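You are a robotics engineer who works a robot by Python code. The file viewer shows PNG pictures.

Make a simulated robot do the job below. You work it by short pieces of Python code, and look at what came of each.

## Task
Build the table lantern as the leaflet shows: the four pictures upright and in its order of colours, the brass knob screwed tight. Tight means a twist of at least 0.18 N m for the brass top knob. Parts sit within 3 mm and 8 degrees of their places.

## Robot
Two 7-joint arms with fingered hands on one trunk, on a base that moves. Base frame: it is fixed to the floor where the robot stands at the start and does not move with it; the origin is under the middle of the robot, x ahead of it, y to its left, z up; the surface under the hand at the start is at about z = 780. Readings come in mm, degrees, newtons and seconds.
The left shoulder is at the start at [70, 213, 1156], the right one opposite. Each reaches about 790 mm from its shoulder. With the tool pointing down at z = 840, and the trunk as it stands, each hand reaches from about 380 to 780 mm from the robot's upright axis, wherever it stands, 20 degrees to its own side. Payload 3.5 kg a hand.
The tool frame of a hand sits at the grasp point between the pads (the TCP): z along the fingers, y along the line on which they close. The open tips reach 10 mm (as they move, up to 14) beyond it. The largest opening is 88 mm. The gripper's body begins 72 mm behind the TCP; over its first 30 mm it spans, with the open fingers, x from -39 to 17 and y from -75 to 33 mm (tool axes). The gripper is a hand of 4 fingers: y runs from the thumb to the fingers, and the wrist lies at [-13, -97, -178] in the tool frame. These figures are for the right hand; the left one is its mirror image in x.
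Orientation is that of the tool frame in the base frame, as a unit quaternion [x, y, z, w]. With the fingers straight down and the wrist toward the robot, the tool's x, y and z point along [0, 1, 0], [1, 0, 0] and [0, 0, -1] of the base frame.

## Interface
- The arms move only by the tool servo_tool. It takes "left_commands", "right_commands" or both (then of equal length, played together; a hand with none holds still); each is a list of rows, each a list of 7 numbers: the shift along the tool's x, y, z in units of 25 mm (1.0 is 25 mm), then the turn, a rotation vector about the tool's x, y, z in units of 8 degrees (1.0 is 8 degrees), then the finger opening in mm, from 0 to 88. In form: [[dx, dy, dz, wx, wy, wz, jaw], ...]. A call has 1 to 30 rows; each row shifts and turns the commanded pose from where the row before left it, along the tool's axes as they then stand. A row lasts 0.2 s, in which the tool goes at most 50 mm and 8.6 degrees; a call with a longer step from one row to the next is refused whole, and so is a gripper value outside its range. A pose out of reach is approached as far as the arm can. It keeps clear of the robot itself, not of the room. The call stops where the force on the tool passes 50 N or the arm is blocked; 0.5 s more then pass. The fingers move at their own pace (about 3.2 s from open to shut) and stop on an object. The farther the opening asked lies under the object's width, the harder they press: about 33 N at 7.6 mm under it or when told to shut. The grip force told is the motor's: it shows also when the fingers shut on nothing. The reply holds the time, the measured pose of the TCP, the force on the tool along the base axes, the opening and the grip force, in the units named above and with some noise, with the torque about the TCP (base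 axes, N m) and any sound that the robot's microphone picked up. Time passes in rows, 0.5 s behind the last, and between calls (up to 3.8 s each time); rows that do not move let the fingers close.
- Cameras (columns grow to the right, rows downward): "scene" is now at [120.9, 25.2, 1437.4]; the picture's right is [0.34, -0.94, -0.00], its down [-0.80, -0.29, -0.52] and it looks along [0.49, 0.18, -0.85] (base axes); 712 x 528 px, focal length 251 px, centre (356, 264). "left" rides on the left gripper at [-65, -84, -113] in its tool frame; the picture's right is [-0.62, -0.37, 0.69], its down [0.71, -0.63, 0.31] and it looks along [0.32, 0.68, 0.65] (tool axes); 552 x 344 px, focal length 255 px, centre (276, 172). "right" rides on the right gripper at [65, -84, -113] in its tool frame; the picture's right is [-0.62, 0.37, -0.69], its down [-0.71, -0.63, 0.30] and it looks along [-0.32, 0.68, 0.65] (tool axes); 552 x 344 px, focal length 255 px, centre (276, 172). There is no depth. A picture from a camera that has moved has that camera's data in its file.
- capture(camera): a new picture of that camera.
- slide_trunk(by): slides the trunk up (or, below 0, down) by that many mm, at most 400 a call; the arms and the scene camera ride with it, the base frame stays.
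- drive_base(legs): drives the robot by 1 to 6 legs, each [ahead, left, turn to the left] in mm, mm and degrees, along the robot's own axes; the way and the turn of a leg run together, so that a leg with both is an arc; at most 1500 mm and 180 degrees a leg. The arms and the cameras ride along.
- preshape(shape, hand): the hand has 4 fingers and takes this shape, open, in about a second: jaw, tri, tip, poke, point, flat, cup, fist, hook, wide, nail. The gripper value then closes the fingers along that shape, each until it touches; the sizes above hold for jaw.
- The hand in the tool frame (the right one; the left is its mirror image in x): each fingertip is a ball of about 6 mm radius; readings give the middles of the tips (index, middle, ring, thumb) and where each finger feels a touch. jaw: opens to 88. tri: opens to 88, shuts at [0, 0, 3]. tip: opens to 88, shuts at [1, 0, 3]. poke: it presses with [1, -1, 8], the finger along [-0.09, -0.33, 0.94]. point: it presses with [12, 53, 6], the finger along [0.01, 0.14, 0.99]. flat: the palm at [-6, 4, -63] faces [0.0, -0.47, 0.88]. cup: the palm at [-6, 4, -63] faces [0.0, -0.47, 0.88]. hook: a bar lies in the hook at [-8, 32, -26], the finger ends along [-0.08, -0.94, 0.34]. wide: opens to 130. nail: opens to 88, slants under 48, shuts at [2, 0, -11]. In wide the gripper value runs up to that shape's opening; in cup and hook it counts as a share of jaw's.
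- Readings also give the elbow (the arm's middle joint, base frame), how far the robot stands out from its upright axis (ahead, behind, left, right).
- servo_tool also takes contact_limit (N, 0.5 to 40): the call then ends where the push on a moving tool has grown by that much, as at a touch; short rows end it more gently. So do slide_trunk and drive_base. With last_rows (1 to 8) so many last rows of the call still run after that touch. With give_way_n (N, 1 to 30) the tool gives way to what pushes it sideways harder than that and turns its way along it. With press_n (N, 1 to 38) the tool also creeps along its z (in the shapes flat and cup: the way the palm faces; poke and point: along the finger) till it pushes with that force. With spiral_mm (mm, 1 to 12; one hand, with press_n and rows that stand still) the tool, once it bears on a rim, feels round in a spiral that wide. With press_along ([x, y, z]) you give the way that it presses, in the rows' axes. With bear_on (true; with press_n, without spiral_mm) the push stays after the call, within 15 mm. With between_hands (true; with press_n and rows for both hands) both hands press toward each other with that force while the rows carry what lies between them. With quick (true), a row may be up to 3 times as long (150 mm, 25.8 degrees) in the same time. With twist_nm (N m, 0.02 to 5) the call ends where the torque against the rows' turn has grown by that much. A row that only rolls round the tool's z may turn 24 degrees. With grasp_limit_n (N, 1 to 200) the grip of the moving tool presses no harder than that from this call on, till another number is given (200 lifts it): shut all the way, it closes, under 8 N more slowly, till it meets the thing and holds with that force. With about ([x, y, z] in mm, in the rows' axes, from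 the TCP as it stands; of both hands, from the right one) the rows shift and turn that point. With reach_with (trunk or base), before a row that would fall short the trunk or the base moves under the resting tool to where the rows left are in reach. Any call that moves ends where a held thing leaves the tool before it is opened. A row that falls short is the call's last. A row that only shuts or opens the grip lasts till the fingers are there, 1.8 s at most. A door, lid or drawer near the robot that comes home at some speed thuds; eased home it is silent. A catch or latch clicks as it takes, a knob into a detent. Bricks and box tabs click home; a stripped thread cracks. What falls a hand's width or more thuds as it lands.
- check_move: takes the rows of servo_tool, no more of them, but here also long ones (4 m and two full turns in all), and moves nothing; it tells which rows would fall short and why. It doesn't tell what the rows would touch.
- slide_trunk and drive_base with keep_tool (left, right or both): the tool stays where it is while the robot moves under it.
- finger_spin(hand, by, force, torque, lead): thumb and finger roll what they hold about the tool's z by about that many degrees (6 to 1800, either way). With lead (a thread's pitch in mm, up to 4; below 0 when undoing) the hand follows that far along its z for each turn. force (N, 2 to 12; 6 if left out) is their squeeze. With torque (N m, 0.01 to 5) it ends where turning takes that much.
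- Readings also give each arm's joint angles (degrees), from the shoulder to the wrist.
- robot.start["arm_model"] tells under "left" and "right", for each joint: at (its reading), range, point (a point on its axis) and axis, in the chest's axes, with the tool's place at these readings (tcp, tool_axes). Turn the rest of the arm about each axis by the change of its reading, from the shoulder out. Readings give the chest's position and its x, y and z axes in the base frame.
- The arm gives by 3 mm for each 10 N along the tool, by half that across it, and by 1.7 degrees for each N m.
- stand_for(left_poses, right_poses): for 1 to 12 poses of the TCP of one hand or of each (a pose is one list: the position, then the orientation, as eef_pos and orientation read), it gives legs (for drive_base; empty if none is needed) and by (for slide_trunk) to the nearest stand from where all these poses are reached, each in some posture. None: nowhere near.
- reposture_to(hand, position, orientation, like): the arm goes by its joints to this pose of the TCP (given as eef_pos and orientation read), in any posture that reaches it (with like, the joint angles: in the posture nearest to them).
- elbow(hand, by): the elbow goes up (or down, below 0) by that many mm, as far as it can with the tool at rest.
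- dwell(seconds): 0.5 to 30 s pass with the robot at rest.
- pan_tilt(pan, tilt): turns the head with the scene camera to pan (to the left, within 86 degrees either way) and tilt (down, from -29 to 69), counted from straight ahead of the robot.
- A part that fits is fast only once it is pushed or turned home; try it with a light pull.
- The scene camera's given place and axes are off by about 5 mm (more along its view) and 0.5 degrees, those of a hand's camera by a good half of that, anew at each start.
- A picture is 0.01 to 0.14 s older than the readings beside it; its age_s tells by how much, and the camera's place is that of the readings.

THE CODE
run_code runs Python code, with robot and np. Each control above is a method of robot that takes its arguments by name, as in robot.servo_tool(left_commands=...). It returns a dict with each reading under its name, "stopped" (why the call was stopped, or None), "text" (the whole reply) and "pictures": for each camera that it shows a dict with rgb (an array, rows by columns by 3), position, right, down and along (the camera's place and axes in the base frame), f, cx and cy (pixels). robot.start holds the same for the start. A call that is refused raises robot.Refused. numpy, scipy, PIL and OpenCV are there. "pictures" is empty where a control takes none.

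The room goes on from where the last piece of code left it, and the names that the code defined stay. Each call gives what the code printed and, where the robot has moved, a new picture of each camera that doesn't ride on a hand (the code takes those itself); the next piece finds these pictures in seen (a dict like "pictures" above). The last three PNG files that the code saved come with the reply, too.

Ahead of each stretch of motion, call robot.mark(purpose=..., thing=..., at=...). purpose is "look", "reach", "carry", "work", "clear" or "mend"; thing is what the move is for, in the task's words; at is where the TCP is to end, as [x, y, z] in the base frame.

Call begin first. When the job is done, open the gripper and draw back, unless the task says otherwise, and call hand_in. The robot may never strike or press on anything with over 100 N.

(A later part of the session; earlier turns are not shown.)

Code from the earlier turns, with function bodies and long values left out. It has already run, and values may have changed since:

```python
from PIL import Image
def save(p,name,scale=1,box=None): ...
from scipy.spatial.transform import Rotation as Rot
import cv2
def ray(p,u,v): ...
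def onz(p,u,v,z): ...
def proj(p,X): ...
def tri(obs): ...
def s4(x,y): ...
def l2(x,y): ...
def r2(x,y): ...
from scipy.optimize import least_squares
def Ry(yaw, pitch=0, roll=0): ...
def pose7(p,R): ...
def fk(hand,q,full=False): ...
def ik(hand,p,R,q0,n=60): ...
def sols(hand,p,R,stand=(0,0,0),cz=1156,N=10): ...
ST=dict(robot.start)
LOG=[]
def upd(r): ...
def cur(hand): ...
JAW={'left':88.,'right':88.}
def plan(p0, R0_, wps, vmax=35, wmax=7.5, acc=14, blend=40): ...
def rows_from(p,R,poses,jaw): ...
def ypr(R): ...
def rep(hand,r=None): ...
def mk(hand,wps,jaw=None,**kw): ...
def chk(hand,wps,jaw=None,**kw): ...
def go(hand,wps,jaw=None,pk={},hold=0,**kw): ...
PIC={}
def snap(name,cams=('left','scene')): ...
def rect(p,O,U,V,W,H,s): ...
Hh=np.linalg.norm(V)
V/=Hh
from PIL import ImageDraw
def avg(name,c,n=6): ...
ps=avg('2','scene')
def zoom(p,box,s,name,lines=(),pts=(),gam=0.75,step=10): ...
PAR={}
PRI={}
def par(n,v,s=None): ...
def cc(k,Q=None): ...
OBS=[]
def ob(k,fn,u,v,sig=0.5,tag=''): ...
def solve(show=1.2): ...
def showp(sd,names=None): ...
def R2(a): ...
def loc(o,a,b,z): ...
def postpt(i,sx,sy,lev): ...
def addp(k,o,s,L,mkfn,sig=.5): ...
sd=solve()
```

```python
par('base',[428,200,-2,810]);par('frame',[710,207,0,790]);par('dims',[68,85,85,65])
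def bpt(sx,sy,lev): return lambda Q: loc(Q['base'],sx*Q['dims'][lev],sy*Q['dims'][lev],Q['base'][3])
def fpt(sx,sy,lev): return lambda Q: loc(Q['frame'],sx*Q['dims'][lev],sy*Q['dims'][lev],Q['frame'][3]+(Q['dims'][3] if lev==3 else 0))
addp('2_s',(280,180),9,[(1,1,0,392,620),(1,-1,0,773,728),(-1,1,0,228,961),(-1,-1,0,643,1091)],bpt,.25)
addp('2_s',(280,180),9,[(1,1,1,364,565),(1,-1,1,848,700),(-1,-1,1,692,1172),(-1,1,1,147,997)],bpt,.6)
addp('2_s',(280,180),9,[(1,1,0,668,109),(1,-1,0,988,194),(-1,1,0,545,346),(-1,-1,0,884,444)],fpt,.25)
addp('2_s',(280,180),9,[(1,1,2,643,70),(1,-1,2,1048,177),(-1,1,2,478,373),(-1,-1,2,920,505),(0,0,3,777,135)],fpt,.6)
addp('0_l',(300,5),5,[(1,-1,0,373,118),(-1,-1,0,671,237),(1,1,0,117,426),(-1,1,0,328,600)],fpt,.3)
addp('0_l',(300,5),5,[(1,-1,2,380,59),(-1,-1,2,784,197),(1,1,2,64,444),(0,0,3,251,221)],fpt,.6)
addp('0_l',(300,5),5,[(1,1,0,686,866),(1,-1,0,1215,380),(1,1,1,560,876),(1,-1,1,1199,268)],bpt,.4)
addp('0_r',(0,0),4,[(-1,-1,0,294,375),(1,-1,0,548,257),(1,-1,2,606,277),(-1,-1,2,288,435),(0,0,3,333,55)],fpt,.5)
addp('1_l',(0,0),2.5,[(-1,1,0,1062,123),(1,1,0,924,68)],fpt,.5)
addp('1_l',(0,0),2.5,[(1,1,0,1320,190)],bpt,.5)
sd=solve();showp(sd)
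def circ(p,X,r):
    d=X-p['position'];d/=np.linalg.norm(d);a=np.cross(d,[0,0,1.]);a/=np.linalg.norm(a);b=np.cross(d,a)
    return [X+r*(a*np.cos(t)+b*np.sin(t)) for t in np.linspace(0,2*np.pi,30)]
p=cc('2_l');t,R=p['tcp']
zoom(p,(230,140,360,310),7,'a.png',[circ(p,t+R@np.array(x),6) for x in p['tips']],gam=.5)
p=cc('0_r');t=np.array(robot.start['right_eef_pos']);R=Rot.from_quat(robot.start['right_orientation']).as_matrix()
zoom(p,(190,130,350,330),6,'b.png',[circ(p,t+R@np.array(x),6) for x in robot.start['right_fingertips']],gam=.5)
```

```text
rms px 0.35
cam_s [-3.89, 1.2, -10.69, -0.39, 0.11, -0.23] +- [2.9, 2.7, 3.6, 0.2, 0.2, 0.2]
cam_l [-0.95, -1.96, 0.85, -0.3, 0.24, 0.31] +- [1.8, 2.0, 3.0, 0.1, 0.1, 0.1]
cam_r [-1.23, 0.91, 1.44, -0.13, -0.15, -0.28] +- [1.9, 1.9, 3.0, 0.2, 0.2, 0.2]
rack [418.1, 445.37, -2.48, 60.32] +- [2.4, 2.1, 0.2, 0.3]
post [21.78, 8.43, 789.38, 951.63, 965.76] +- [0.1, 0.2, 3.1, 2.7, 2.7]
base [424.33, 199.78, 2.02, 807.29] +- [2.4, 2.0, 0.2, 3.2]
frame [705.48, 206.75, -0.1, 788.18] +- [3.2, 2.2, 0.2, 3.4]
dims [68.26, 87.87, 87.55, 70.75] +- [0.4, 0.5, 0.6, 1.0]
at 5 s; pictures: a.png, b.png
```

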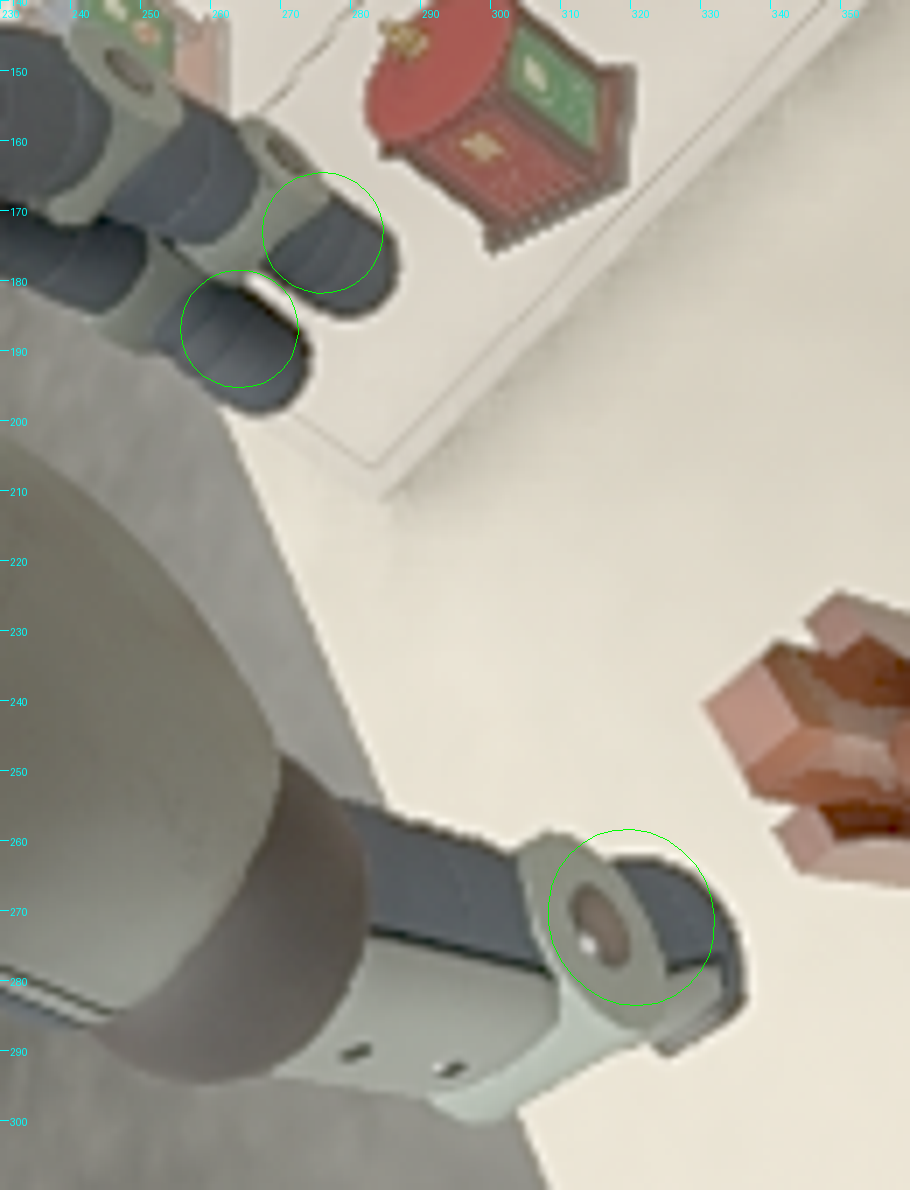

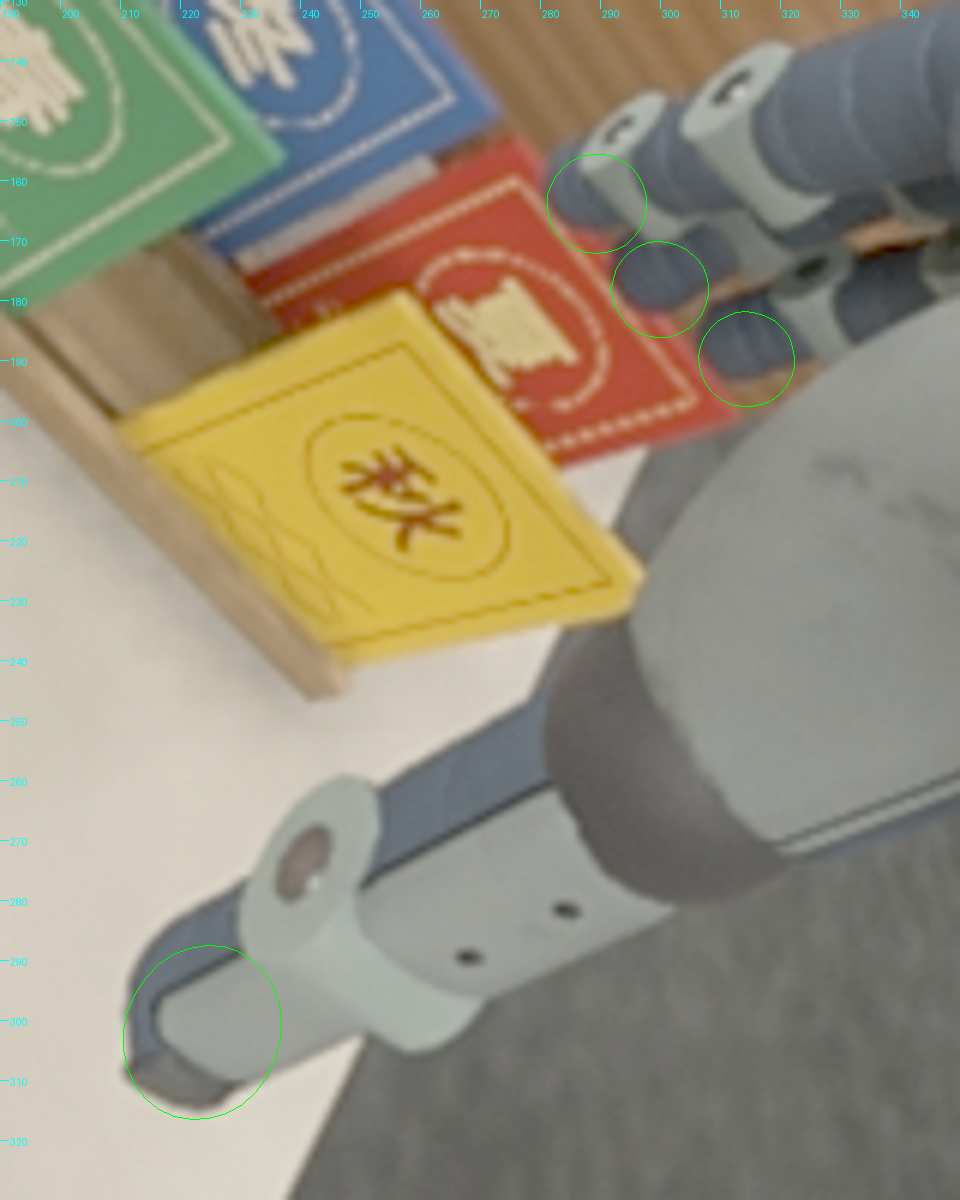

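```python
par('tipext',[0.],1.5)
PIC['0_r']['tcp']=(t,R);PIC['0_r']['tips']=robot.start['right_fingertips']
def tippt(k,i):
    t,R=PIC[k]['tcp'];x=np.array(PIC[k]['tips'][i])
    return lambda Q: t+R@(x+[0,0,Q['tipext'][0]])
addp('2_l',(230,140),7,[('2_l',0,345,268),('2_l',1,258,360),('2_l',3,660,952)],tippt,1.5)
addp('0_r',(190,130),6,[('0_r',0,597,190),('0_r',1,660,272),('0_r',2,745,340),('0_r',3,207,1020)],tippt,1.5)
sd=solve(2.5);showp(sd)
g=postpt(3,0,0,1)(PAR)+[0,0,-18];print(g)
robot.mark(purpose='reach',thing='first post',at=g.tolist())
r=go('left',[(g,Ry(PAR['rack'][2]))],48,pk=dict(vmax=25,acc=9))
avg('3','left',3)
def postlines(f,dz=None):
    L=[]
    for sx,sy in [(1,1),(1,-1),(-1,-1),(-1,1)]: L.append([f(sx,sy,0),f(sx,sy,1)])
    for lev in range(3): L.append([f(sx,sy,lev) for sx,sy in [(1,1),(1,-1),(-1,-1),(-1,1),(1,1)]])
    return L
p=cc('3_l');t,R=p['tcp'];print(R.T@(PIC['3_l']['position']-t))
zoom(p,(200,100,500,320),5,'a.png',[circ(p,t+R@np.array(x),6) for x in p['tips']]+postlines(lambda a,b,c:postpt(3,a,b,c)(PAR))+postlines(lambda a,b,c:postpt(2,a,b,c)(PAR)),gam=.6)
```

```text
rms px 0.36
cam_s [-3.29, -0.09, -11.55, -0.37, 0.17, -0.09] +- [2.6, 2.5, 2.8, 0.2, 0.2, 0.2]
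cam_l [-2.44, -4.26, 0.76, -0.2, 0.3, 0.42] +- [1.0, 0.9, 1.9, 0.1, 0.1, 0.1]
cam_r [-1.66, 2.59, 2.34, -0.09, -0.03, 0.04] +- [1.1, 1.1, 1.6, 0.2, 0.2, 0.2]
rack [420.04, 444.41, -2.65, 60.35] +- [1.1, 1.0, 0.2, 0.3]
post [21.79, 8.44, 791.12, 953.4, 967.52] +- [0.1, 0.2, 2.4, 2.0, 2.0]
base [425.63, 198.86, 1.86, 809.02] +- [1.3, 1.2, 0.2, 2.4]
frame [706.66, 205.04, -0.28, 789.91] +- [2.1, 1.3, 0.2, 2.6]
dims [68.23, 87.85, 87.49, 70.47] +- [0.3, 0.5, 0.5, 0.9]
tipext [0.34] +- [1.2]
[428.4 625.3 935.4]
t=7.5 left p=[428.4 624.4 935.5] yaw,tiltx,tilty=[-3.08, 0.25, 0.24] F=[0.1, 0.9, -0.1] M=[-0.03, 0.0, -0.01] w=48.4 g=0.0 stopped=None
   > left joints allow a turn about the tool's z of: [20.0, -170.0]
[ -64.1  -84.7 -113.8]
at 8 s; pictures: scene, a.png
```

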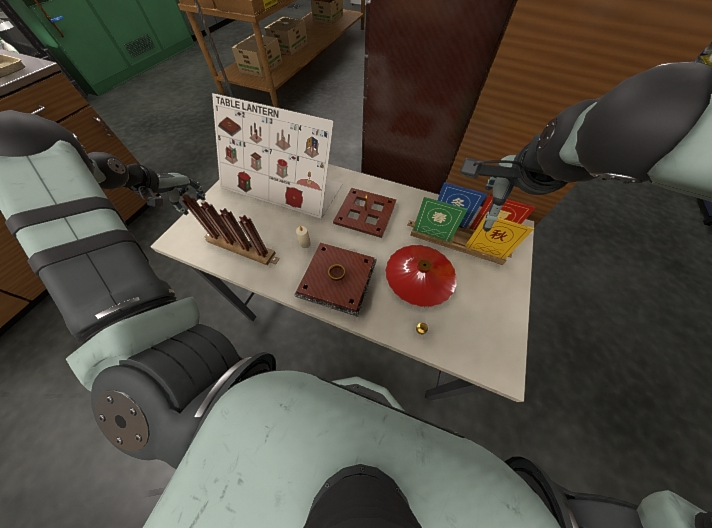

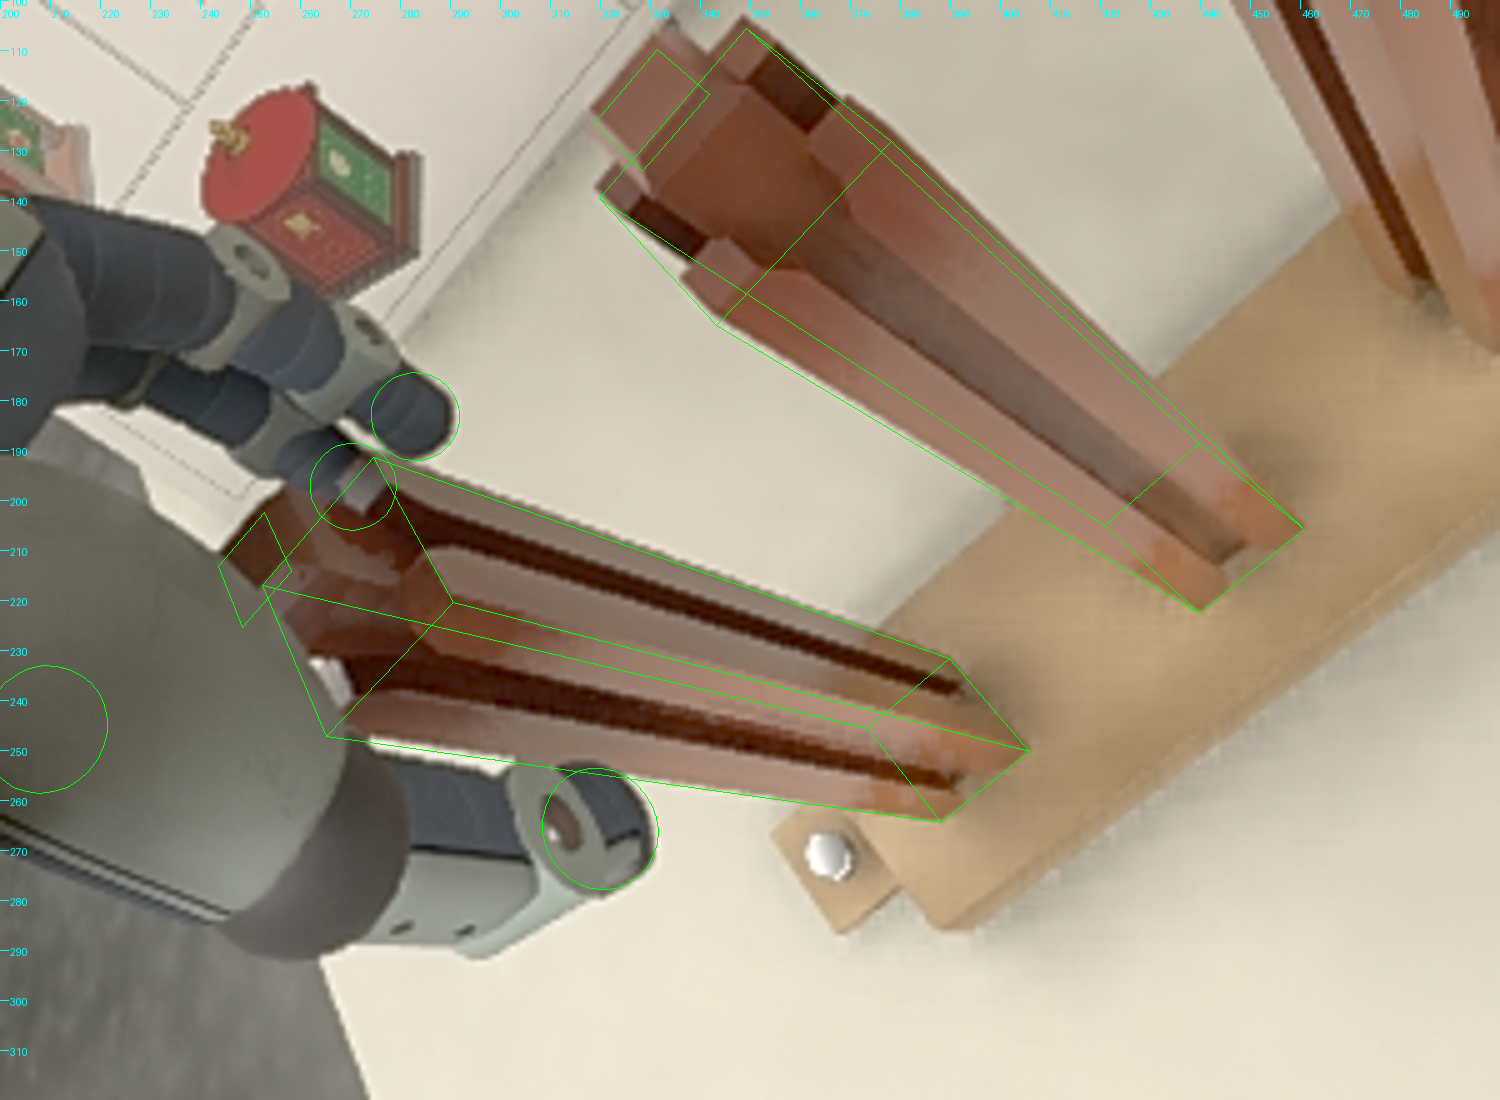

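```python
addp('3_l',(200,100),5,[(2,1,-1,1,744,15),(2,1,1,1,594,188),(2,-1,-1,0,1303,530),(2,-1,1,0,1199,613),(3,-1,-1,0,1030,752),(3,-1,1,0,942,824),(3,1,-1,0,948,657),(3,-1,-1,1,455,603)],postpt)
def grip(hand,jaw,n=1,**kw):
    JAW[hand]=jaw;r=upd(robot.servo_tool(**{hand+'_commands':[[0,0,0,0,0,0,jaw]]*n},**kw));rep(hand,r);print('   tips',ST[hand+'_fingertips']);return r
r=grip('left',10,3)
avg('4','left',3)
H=lambda sx,sy: bpt(sx,sy,0)(PAR)
robot.mark(purpose='carry',thing='first post',at=(H(1,-1)+[0,0,144]).tolist())
p,R=cur('left')
r=go('left',[(p+[0,0,25],R)],pk=dict(vmax=10,acc=6))
avg('5','left',3)
p=cc('4_l');t,R=p['tcp']
zoom(p,(200,140,460,320),5,'a.png',[circ(p,t+R@np.array(x),6) for x in p['tips']]+postlines(lambda a,b,c:postpt(3,a,b,c)(PAR)),gam=.6)
zoom(cc('5_l'),(240,170,440,300),7,'b.png',gam=.6)
```

```text
t=9.6 left p=[428.8 624.7 936. ] yaw,tiltx,tilty=[-3.08, 0.25, 0.4] F=[-0.2, 0.8, 0.3] M=[0.13, -0.06, -0.02] w=11.4 g=11.7 stopped=None
   > left_mean force: [-0.16, 0.09, 0.13]
   > left_touch: [[-6.2, 8.2, 5.0], [2.8, 10.2, 3.6], -, [-4.7, -11.9, -0.2]]
   > right_mean force: [0.03, -0.05, -0.34]
   > left joints allow a turn about the tool's z of: [20.0, -170.0]
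   tips [[-5.6, 8.0, 1.6], [2.4, 13.6, 3.8], [21.1, -5.1, -53.1], [-3.4, -12.2, 0.9]]
t=10.9 left p=[428.2 624.4 958.6] yaw,tiltx,tilty=[-3.08, 0.17, 0.16] F=[0.3, 0.7, -0.2] M=[0.01, -0.03, -0.01] w=12.0 g=5.2 stopped=None
   > left_touch: [[-6.8, 9.0, 2.9], [4.7, 7.9, 4.1], -, [-3.2, -11.5, 0.9]]
   > left joints allow a turn about the tool's z of: [20.0, -170.0]
at 11 s; pictures: scene, a.png, b.png
```

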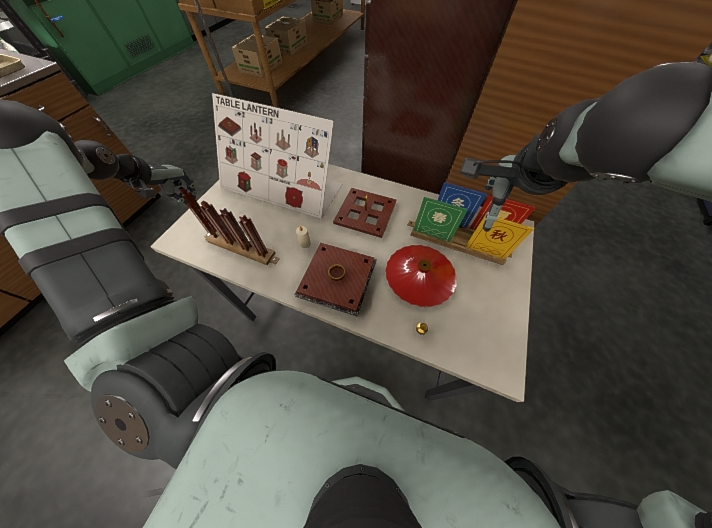

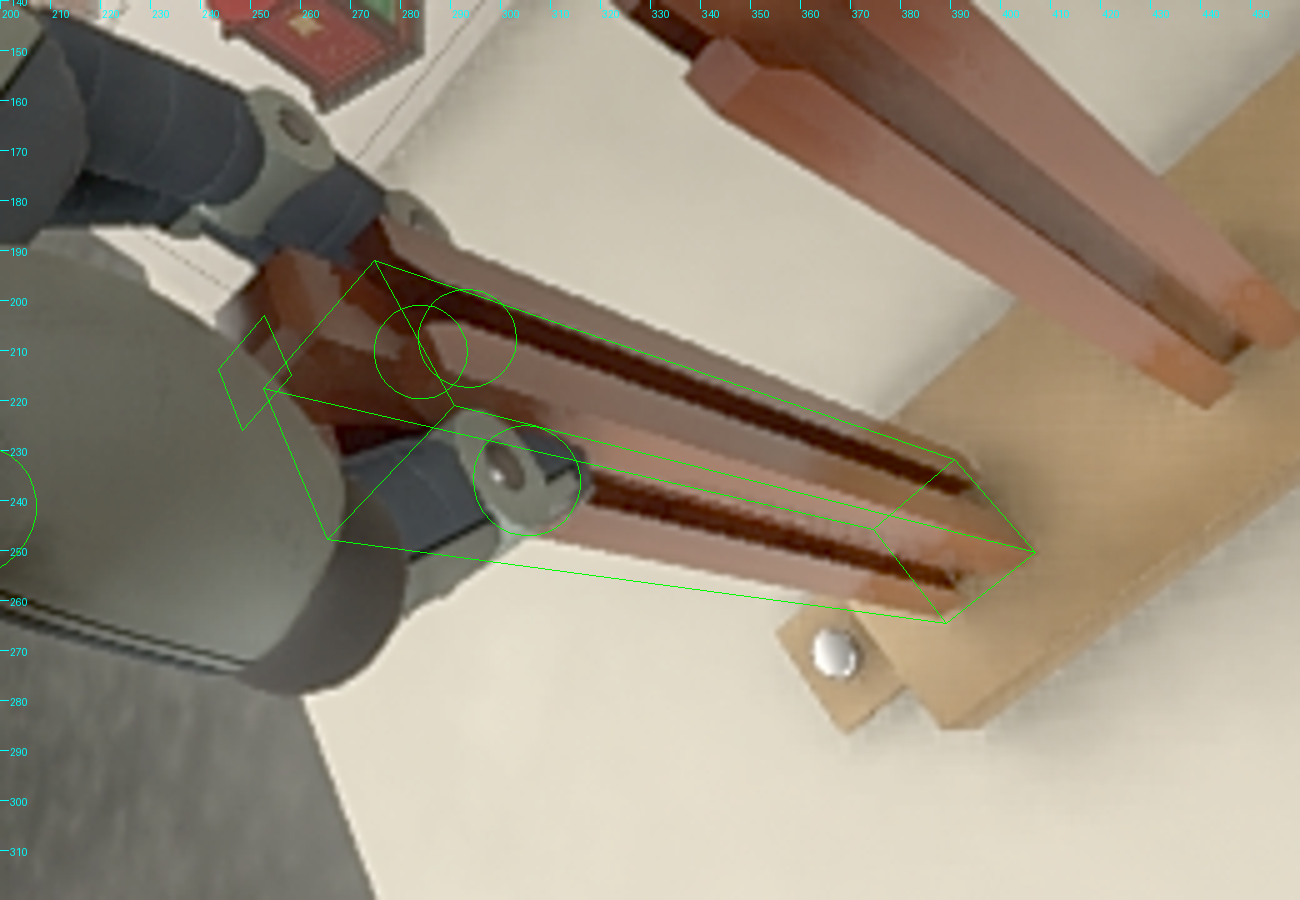

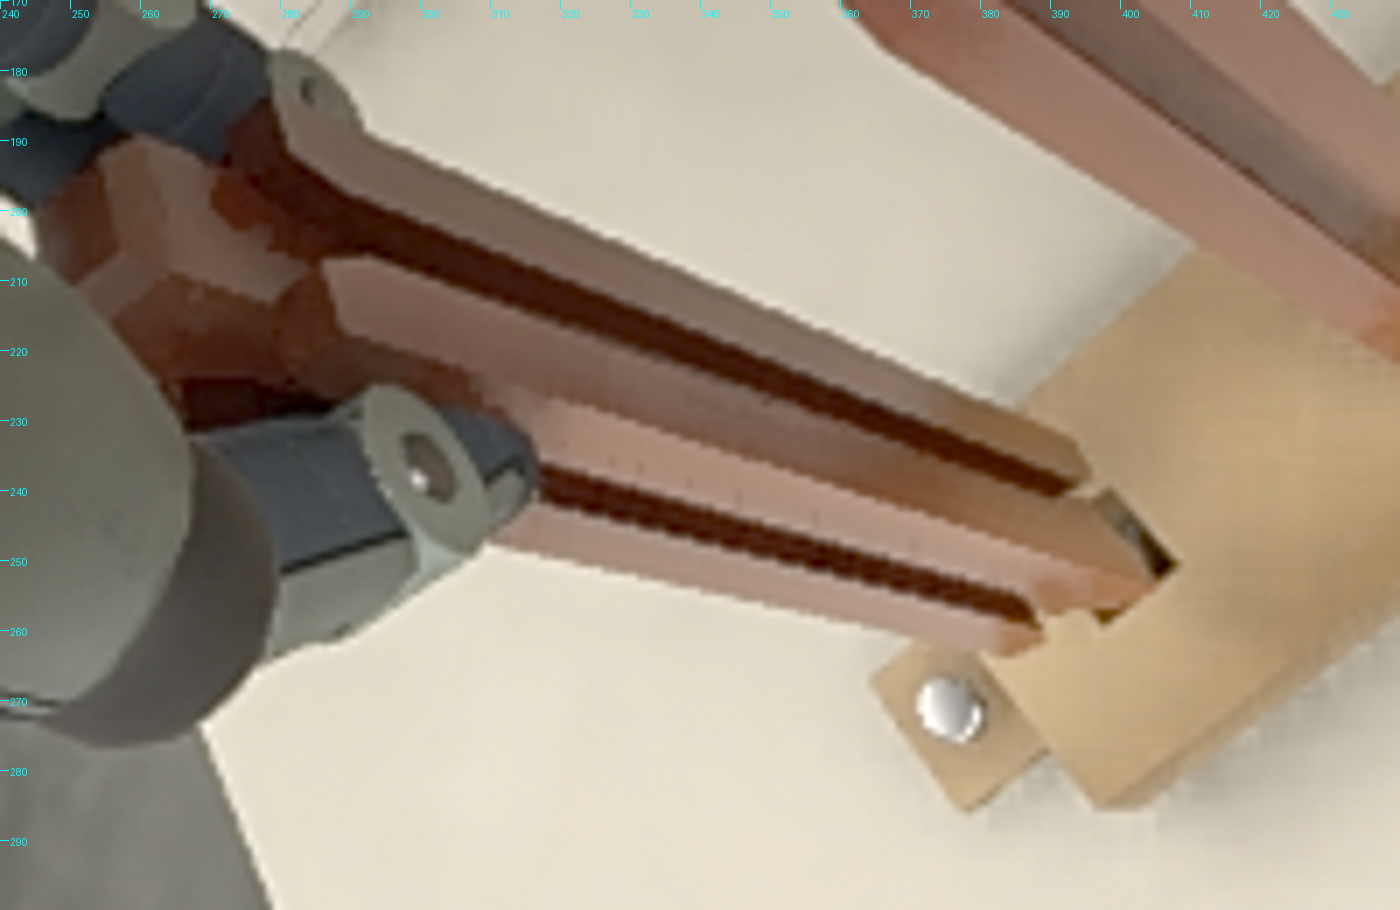

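```python
print(LOG[-1]['text'])
sd=solve(2.5);showp(sd,['cam_l','rack','post','base'])
def fitheld(k,o,s,L,x0,sig0,extra=()):
    # L: (model point in a frame aligned with the tool, px, py)
    p=cc(k);t,R=p['tcp']
    def W(x,m): return t+R@(x[:3]+Rot.from_rotvec(np.radians(x[3:])).apply(m))
    def f(x):
        e=[(proj(p,W(x,m))-[o[0]+a/s,o[1]+b/s])/.5 for m,a,b in L]
        e+=[(proj(cc(k2),W(x,m))-[a,b])/.5 for k2,m,a,b in extra]
        return np.r_[np.concatenate(e),(x-x0)/sig0]
    r=least_squares(f,np.array(x0,float));print('held',np.round(r.x,2).tolist(),'res',np.round(r.fun[:-6]*.5,1).tolist());return r.x
# model: origin on the post axis 18 below the top shoulder; z down
h=10.9
x5=fitheld('5_l',(240,170),7,[((-h,-h,144),1158,580),((h,-h,144),1012,659),((-h,h,144),1076,438),((-h,-h,-18),337,327),((-h,h,-18),272,97)],np.zeros(6),np.array([5,5,1.5,5,5,10.]))
zoom(cc('5_l'),(200,140,460,320),5,'a.png',gam=.45)
zoom(seen['scene'],(130,160,280,275),9,'b.png',gam=.6)
```

```text
t: 10.9
left_eef_pos: [428.2, 624.4, 958.6]
left_orientation: [0.726, 0.688, 0.002, 0.0]
left_wrist_force: [0.3, 0.7, -0.2]
left_moment: [0.01, -0.03, -0.01]
left_width: 12.0
left_gripper_force: 5.2
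left_shape: tri
left_fingertips: [[-7.9, 9.5, 3.3], [9.3, 10.5, 2.9], [21.0, -3.8, -54.1], [-3.5, -12.6, 2.0]]
left_touch: [[-6.8, 9.0, 2.9], [4.7, 7.9, 4.1], -, [-3.2, -11.5, 0.9]]
left_joint angles: [137.4, 45.5, -54.6, 68.9, -52.8, -21.7, -31.5]
left_elbow: [211.3, 439.5, 1284.0]
right_eef_pos: [486.1, -83.8, 1129.9]
right_orientation: [0.707, 0.707, -0.002, 0.001]
right_wrist_force: [0.1, 0.7, -0.1]
right_moment: [0.01, 0.0, 0.02]
right_width: 87.5
right_gripper_force: 0.1
right_shape: jaw
right_fingertips: [[5.1, 49.4, 1.7], [-9.6, 50.3, 3.4], [-23.7, 50.6, 0.0], [0.3, -50.0, 1.4]]
right_joint angles: [155.1, 17.1, 51.9, 111.3, 53.9, -15.2, -0.1]
right_elbow: [206.8, -277.7, 1410.8]
left joints allow a turn about the tool's z of: [20.0, -170.0]
trunk travel left (down, up): [-719.0, 121.0]
robot x, y, heading: [0.3, -0.4, -0.3]
stands out: [550.0, 265.0, 691.0, 343.0]
chest position: [3.2, 2.4, 1155.9]
chest axes: [[1.0, 0.0, -0.0027], [0.0, 1.0, -0.002], [0.0027, 0.002, 1.0]]
head pan, tilt: [20.1, 58.4]
rms px 0.37
cam_l [-2.6, -4.01, 0.94, -0.19, 0.35, 0.4] +- [1.0, 0.9, 1.9, 0.1, 0.1, 0.1]
rack [419.66, 444.67, -2.61, 60.09] +- [1.1, 1.0, 0.1, 0.2]
post [21.78, 8.39, 792.5, 954.43, 968.46] +- [0.1, 0.2, 2.2, 1.9, 1.9]
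base [425.54, 199.17, 1.87, 809.23] +- [1.3, 1.2, 0.2, 2.4]
held [-2.2, 2.98, -0.28, 1.9, 0.34, 11.26] res [0.0, 0.8, 0.3, -0.7, -0.3, -0.1, 0.2, -0.1, -0.2, 0.1]
at 11 s; pictures: a.png, b.png
```

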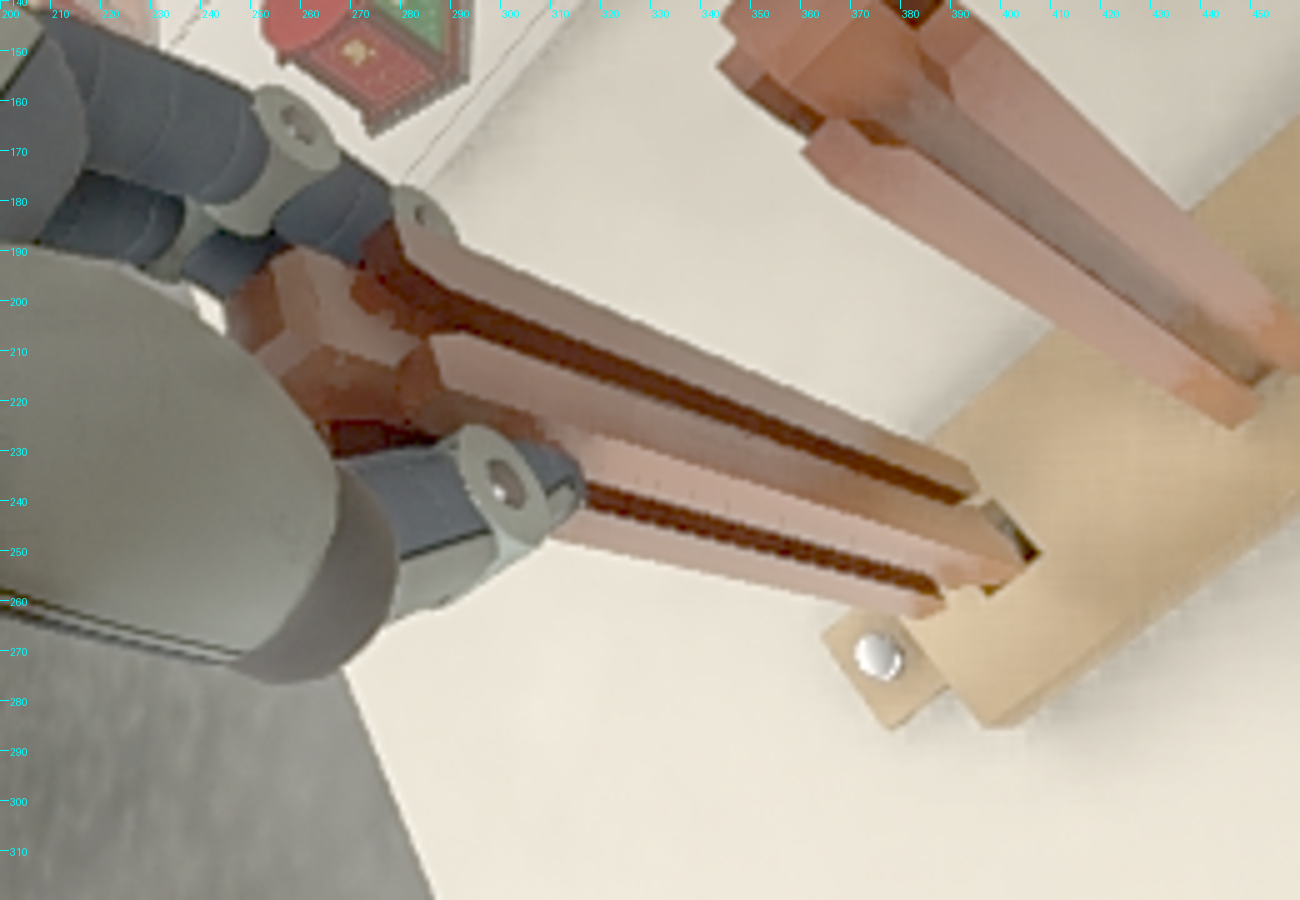

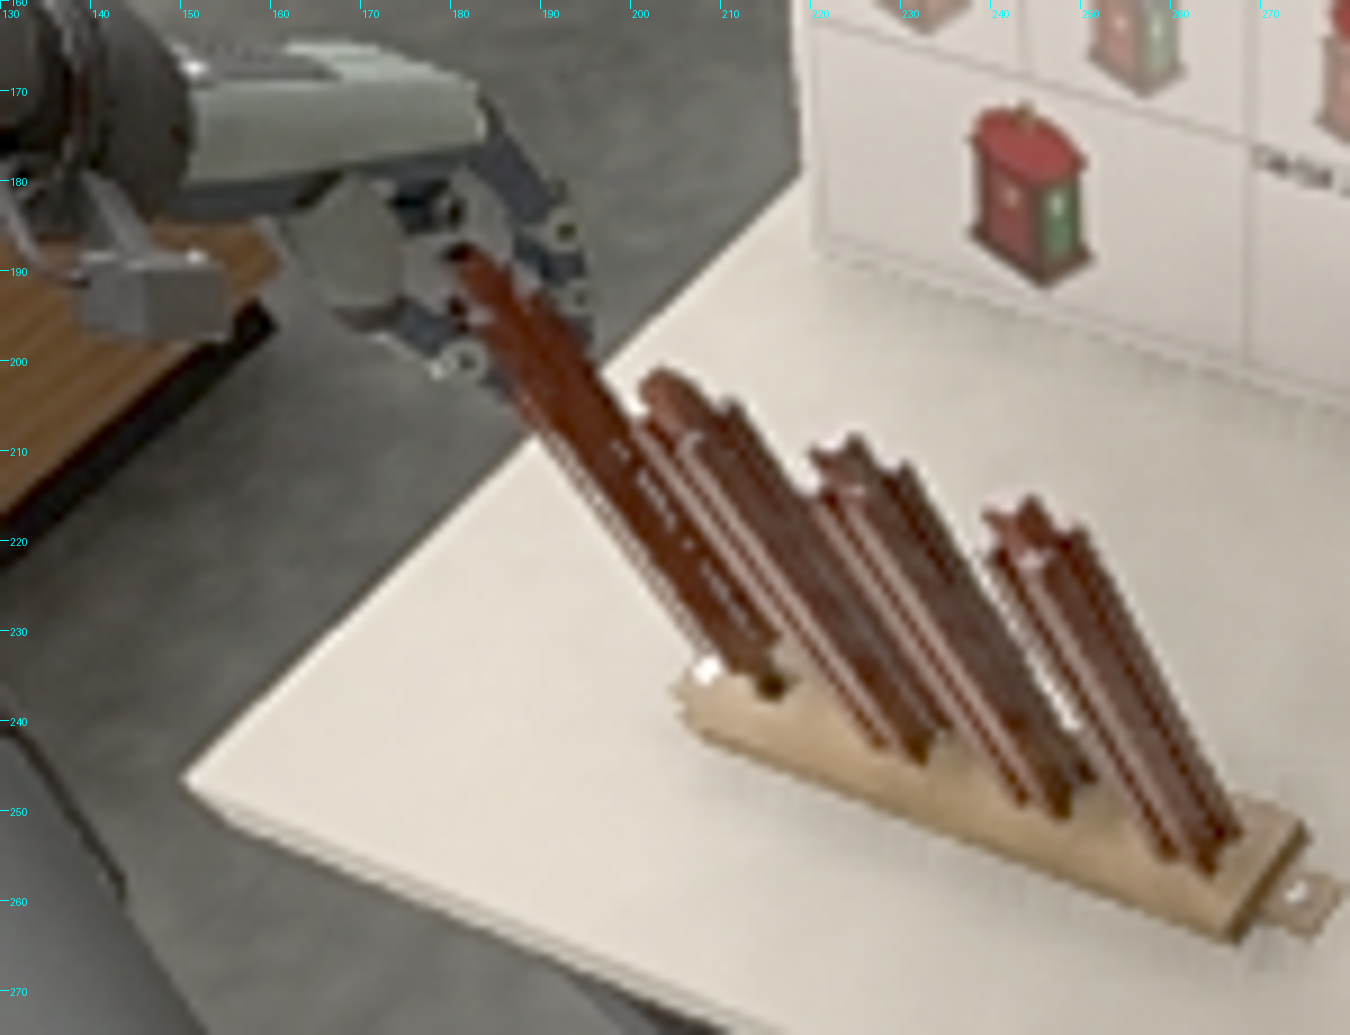

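```python
p,R=cur('left')
hv=H(1,-1)+[0,0,172]
wps=[(p+[2,0,20],R),([482,585,1030],Ry(-8)),([495,290,1030],Ry(-55)),(hv,Ry(-76.8))]
chk('left',wps,6)
r=go('left',wps,6,pk=dict(vmax=32,acc=8),hold=1)
print(r['text'])
avg('6','left',3);avg('6','scene',3)
zoom(cc('6_l'),(200,60,552,344),4,'a.png',gam=.6)
zoom(cc('6_s'),(270,170,430,330),8,'b.png',gam=.6)
```

```text
19 every row is in reach
left fingertips at the last pose, as now bent (base frame): [[491.0, 122.0, 979.0], [506.0, 125.0, 979.0], [515.0, 142.0, 1036.0], [490.0, 144.0, 980.0]]
t=13.3 left p=[ 487.6  473.7 1030.6] yaw,tiltx,tilty=[-25.42, -0.22, 0.13] F=[-0.4, -0.8, 0.4] M=[-0.05, 0.01, 0.01] w=5.5 g=0.1 stopped=stopped in row 9 (left hand): the held thing left the tool; the commanded pose is now the measured one
   > left joints allow a turn about the tool's z of: [30.0, -210.0]
   > heard: thud, thud
   > stopped in row 9 (left hand): the held thing left the tool; the commanded pose is now the measured one
t: 13.3
left_eef_pos: [487.6, 473.7, 1030.6]
left_orientation: [0.845, 0.534, -0.001, -0.002]
left_wrist_force: [-0.4, -0.8, 0.4]
left_moment: [-0.05, 0.01, 0.01]
left_width: 5.5
left_gripper_force: 0.1
left_shape: tri
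left_fingertips: [[-6.8, 9.1, 3.3], [6.7, 9.7, 4.1], [20.5, -6.1, -46.7], [-0.6, -9.8, 2.7]]
left_joint angles: [140.7, 24.5, -51.5, 82.0, -61.6, -24.7, -34.3]
left_elbow: [247.2, 353.1, 1344.9]
right_eef_pos: [485.0, -82.2, 1131.9]
right_orientation: [0.707, 0.707, -0.002, 0.001]
right_wrist_force: [0.5, 0.4, 0.4]
right_moment: [-0.03, -0.01, 0.0]
right_width: 87.5
right_gripper_force: 0.0
right_shape: jaw
right_fingertips: [[5.1, 49.4, 1.7], [-9.6, 50.3, 3.4], [-23.7, 50.6, 0.0], [0.3, -50.0, 1.4]]
right_joint angles: [155.1, 17.0, 52.0, 111.3, 53.9, -15.2, 0.1]
right_elbow: [207.9, -278.7, 1413.9]
left joints allow a turn about the tool's z of: [30.0, -210.0]
trunk travel left (down, up): [-720.0, 120.0]
robot x, y, heading: [0.3, -0.4, -0.3]
stands out: [550.0, 265.0, 585.0, 343.0]
chest position: [3.4, 1.8, 1156.1]
chest axes: [[1.0, 0.0, -0.0029], [0.0, 1.0, -0.0015], [0.0029, 0.0015, 1.0]]
head pan, tilt: [20.1, 58.4]
heard: thud, thud
stopped in row 9 (left hand): the held thing left the tool; the commanded pose is now the measured one
at 13 s; pictures: scene, a.png, b.png
```

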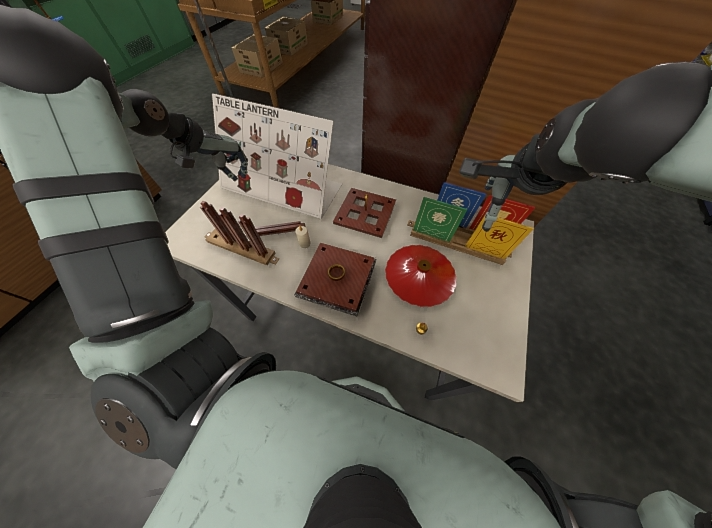

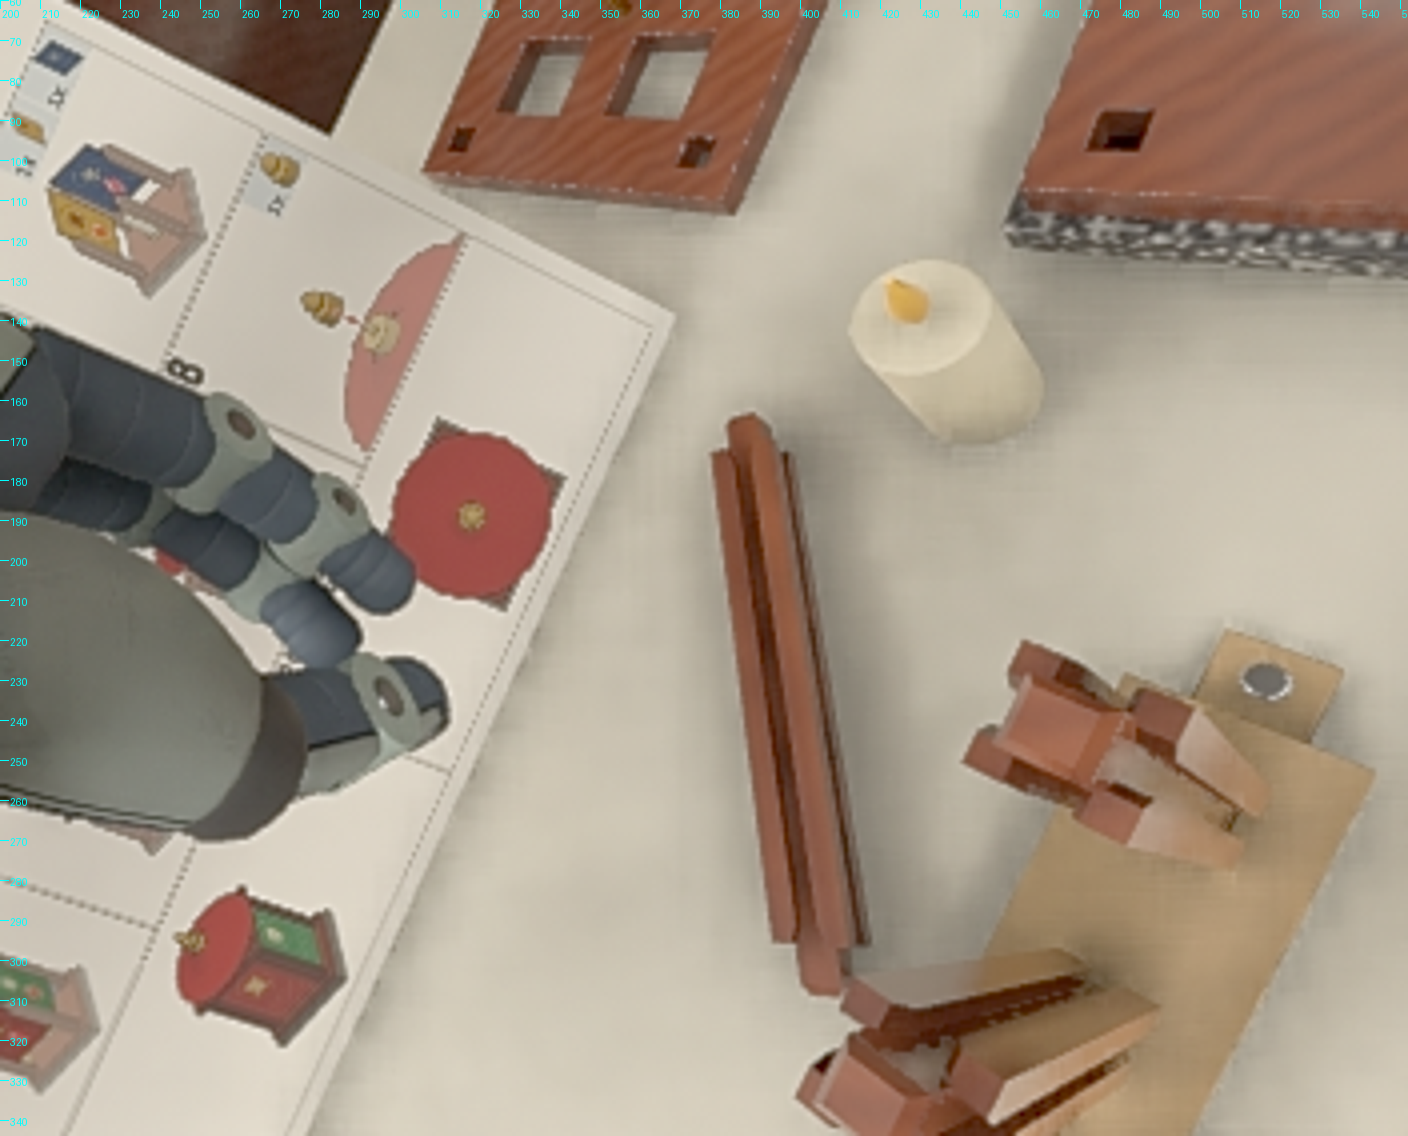

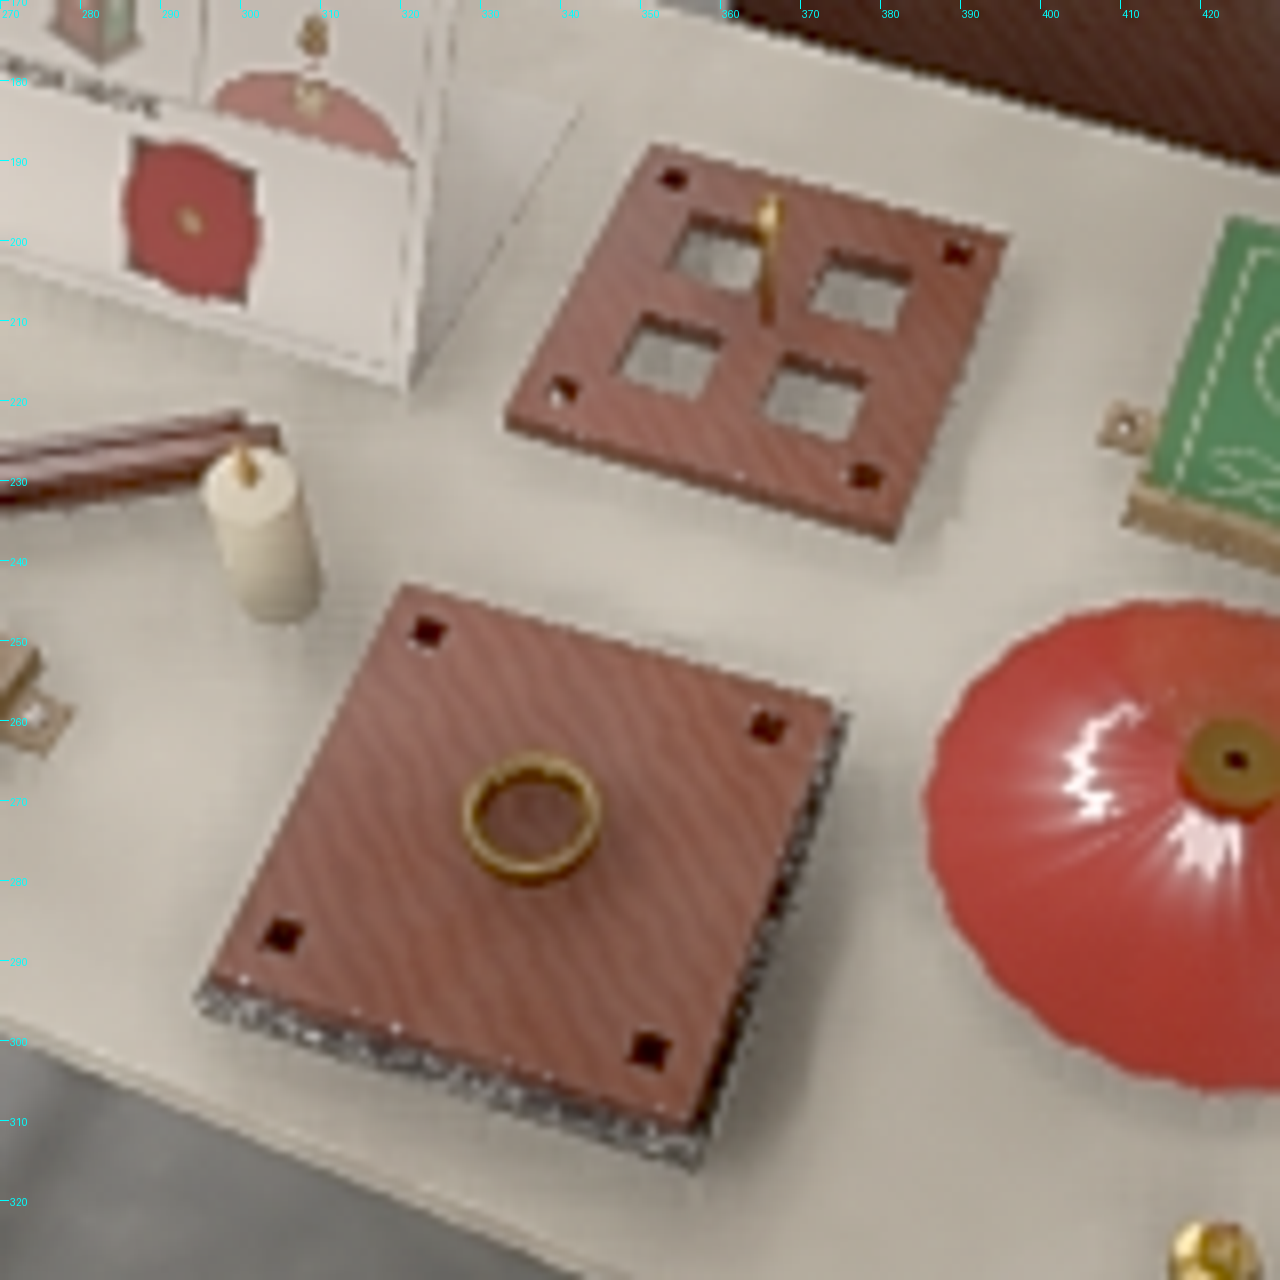

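```python
addp('6_l',(200,60),4,[(1,1,0,461,139),(-1,1,0,696,152),(1,1,2,422,170)],fpt,.4)
addp('6_l',(200,60),4,[(1,1,0,1121,130),(1,1,1,1023,187)],bpt,.4)
addp('6_l',(200,60),4,[(0,1,-1,1,1022,639),(0,1,1,1,961,761),(0,-1,-1,1,1193,704),(0,-1,1,1,1131,844),(0,-1,1,0,1237,869),(1,-1,-1,1,1008,1083),(1,-1,-1,0,1160,1005),(1,1,-1,0,1063,948)],postpt,.6)
par('candle',[512,350,838,856])
def cpt(l): return lambda Q: np.r_[Q['candle'][:2],Q['candle'][2+l]]
addp('6_l',(200,60),4,[(0,921,317),(1,887,281)],cpt)
addp('0_l',(300,5),5,[(0,335,1004),(1,283,979)],cpt)
addp('2_s',(280,180),9,[(0,196,455),(1,185,410)],cpt)
addp('1_l',(0,0),2.5,[(0,1118,277),(1,1102,250)],cpt,.7)
sd=solve(1.5);showp(sd)
p=PIC['6_l'];t,R=p['tcp'];print(R.T@(p['position']-t))
zoom(cc('6_l'),(360,155,440,320),8,'a.png',gam=.7)
zoom(cc('6_s'),(230,205,330,265),12,'b.png',gam=.6)
zoom(cc('6_l'),(430,210,530,290),12,'c.png',gam=.7)
```

```text
rms px 0.4
  out 2_l tippt('2_l', 3) [324.3 276. ] [-1.6 -0.4]
cam_s [-3.22, -0.39, -13.48, -0.39, 0.19, -0.13] +- [2.5, 2.4, 2.7, 0.2, 0.2, 0.2]
cam_l [-2.14, -4.68, -1.42, -0.21, 0.27, 0.37] +- [1.0, 0.9, 1.7, 0.1, 0.1, 0.1]
cam_r [-1.85, 2.7, 2.31, -0.06, 0.01, 0.06] +- [1.1, 1.1, 1.6, 0.2, 0.2, 0.2]
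rack [418.97, 443.19, -2.5, 60.2] +- [1.0, 0.8, 0.1, 0.2]
post [21.82, 8.41, 793.66, 955.59, 969.66] +- [0.1, 0.2, 2.2, 1.9, 1.9]
base [424.66, 198.06, 1.93, 811.09] +- [1.1, 1.0, 0.2, 2.1]
frame [705.87, 204.41, -0.24, 791.58] +- [1.8, 1.1, 0.2, 2.3]
dims [68.22, 87.6, 87.36, 70.22] +- [0.3, 0.4, 0.4, 0.9]
tipext [0.51] +- [1.2]
candle [508.57, 345.88, 844.48, 871.19] +- [1.2, 0.9, 2.2, 2.1]
[ -64.3  -84.1 -113.7]
at 13 s; pictures: a.png, b.png, c.png
```

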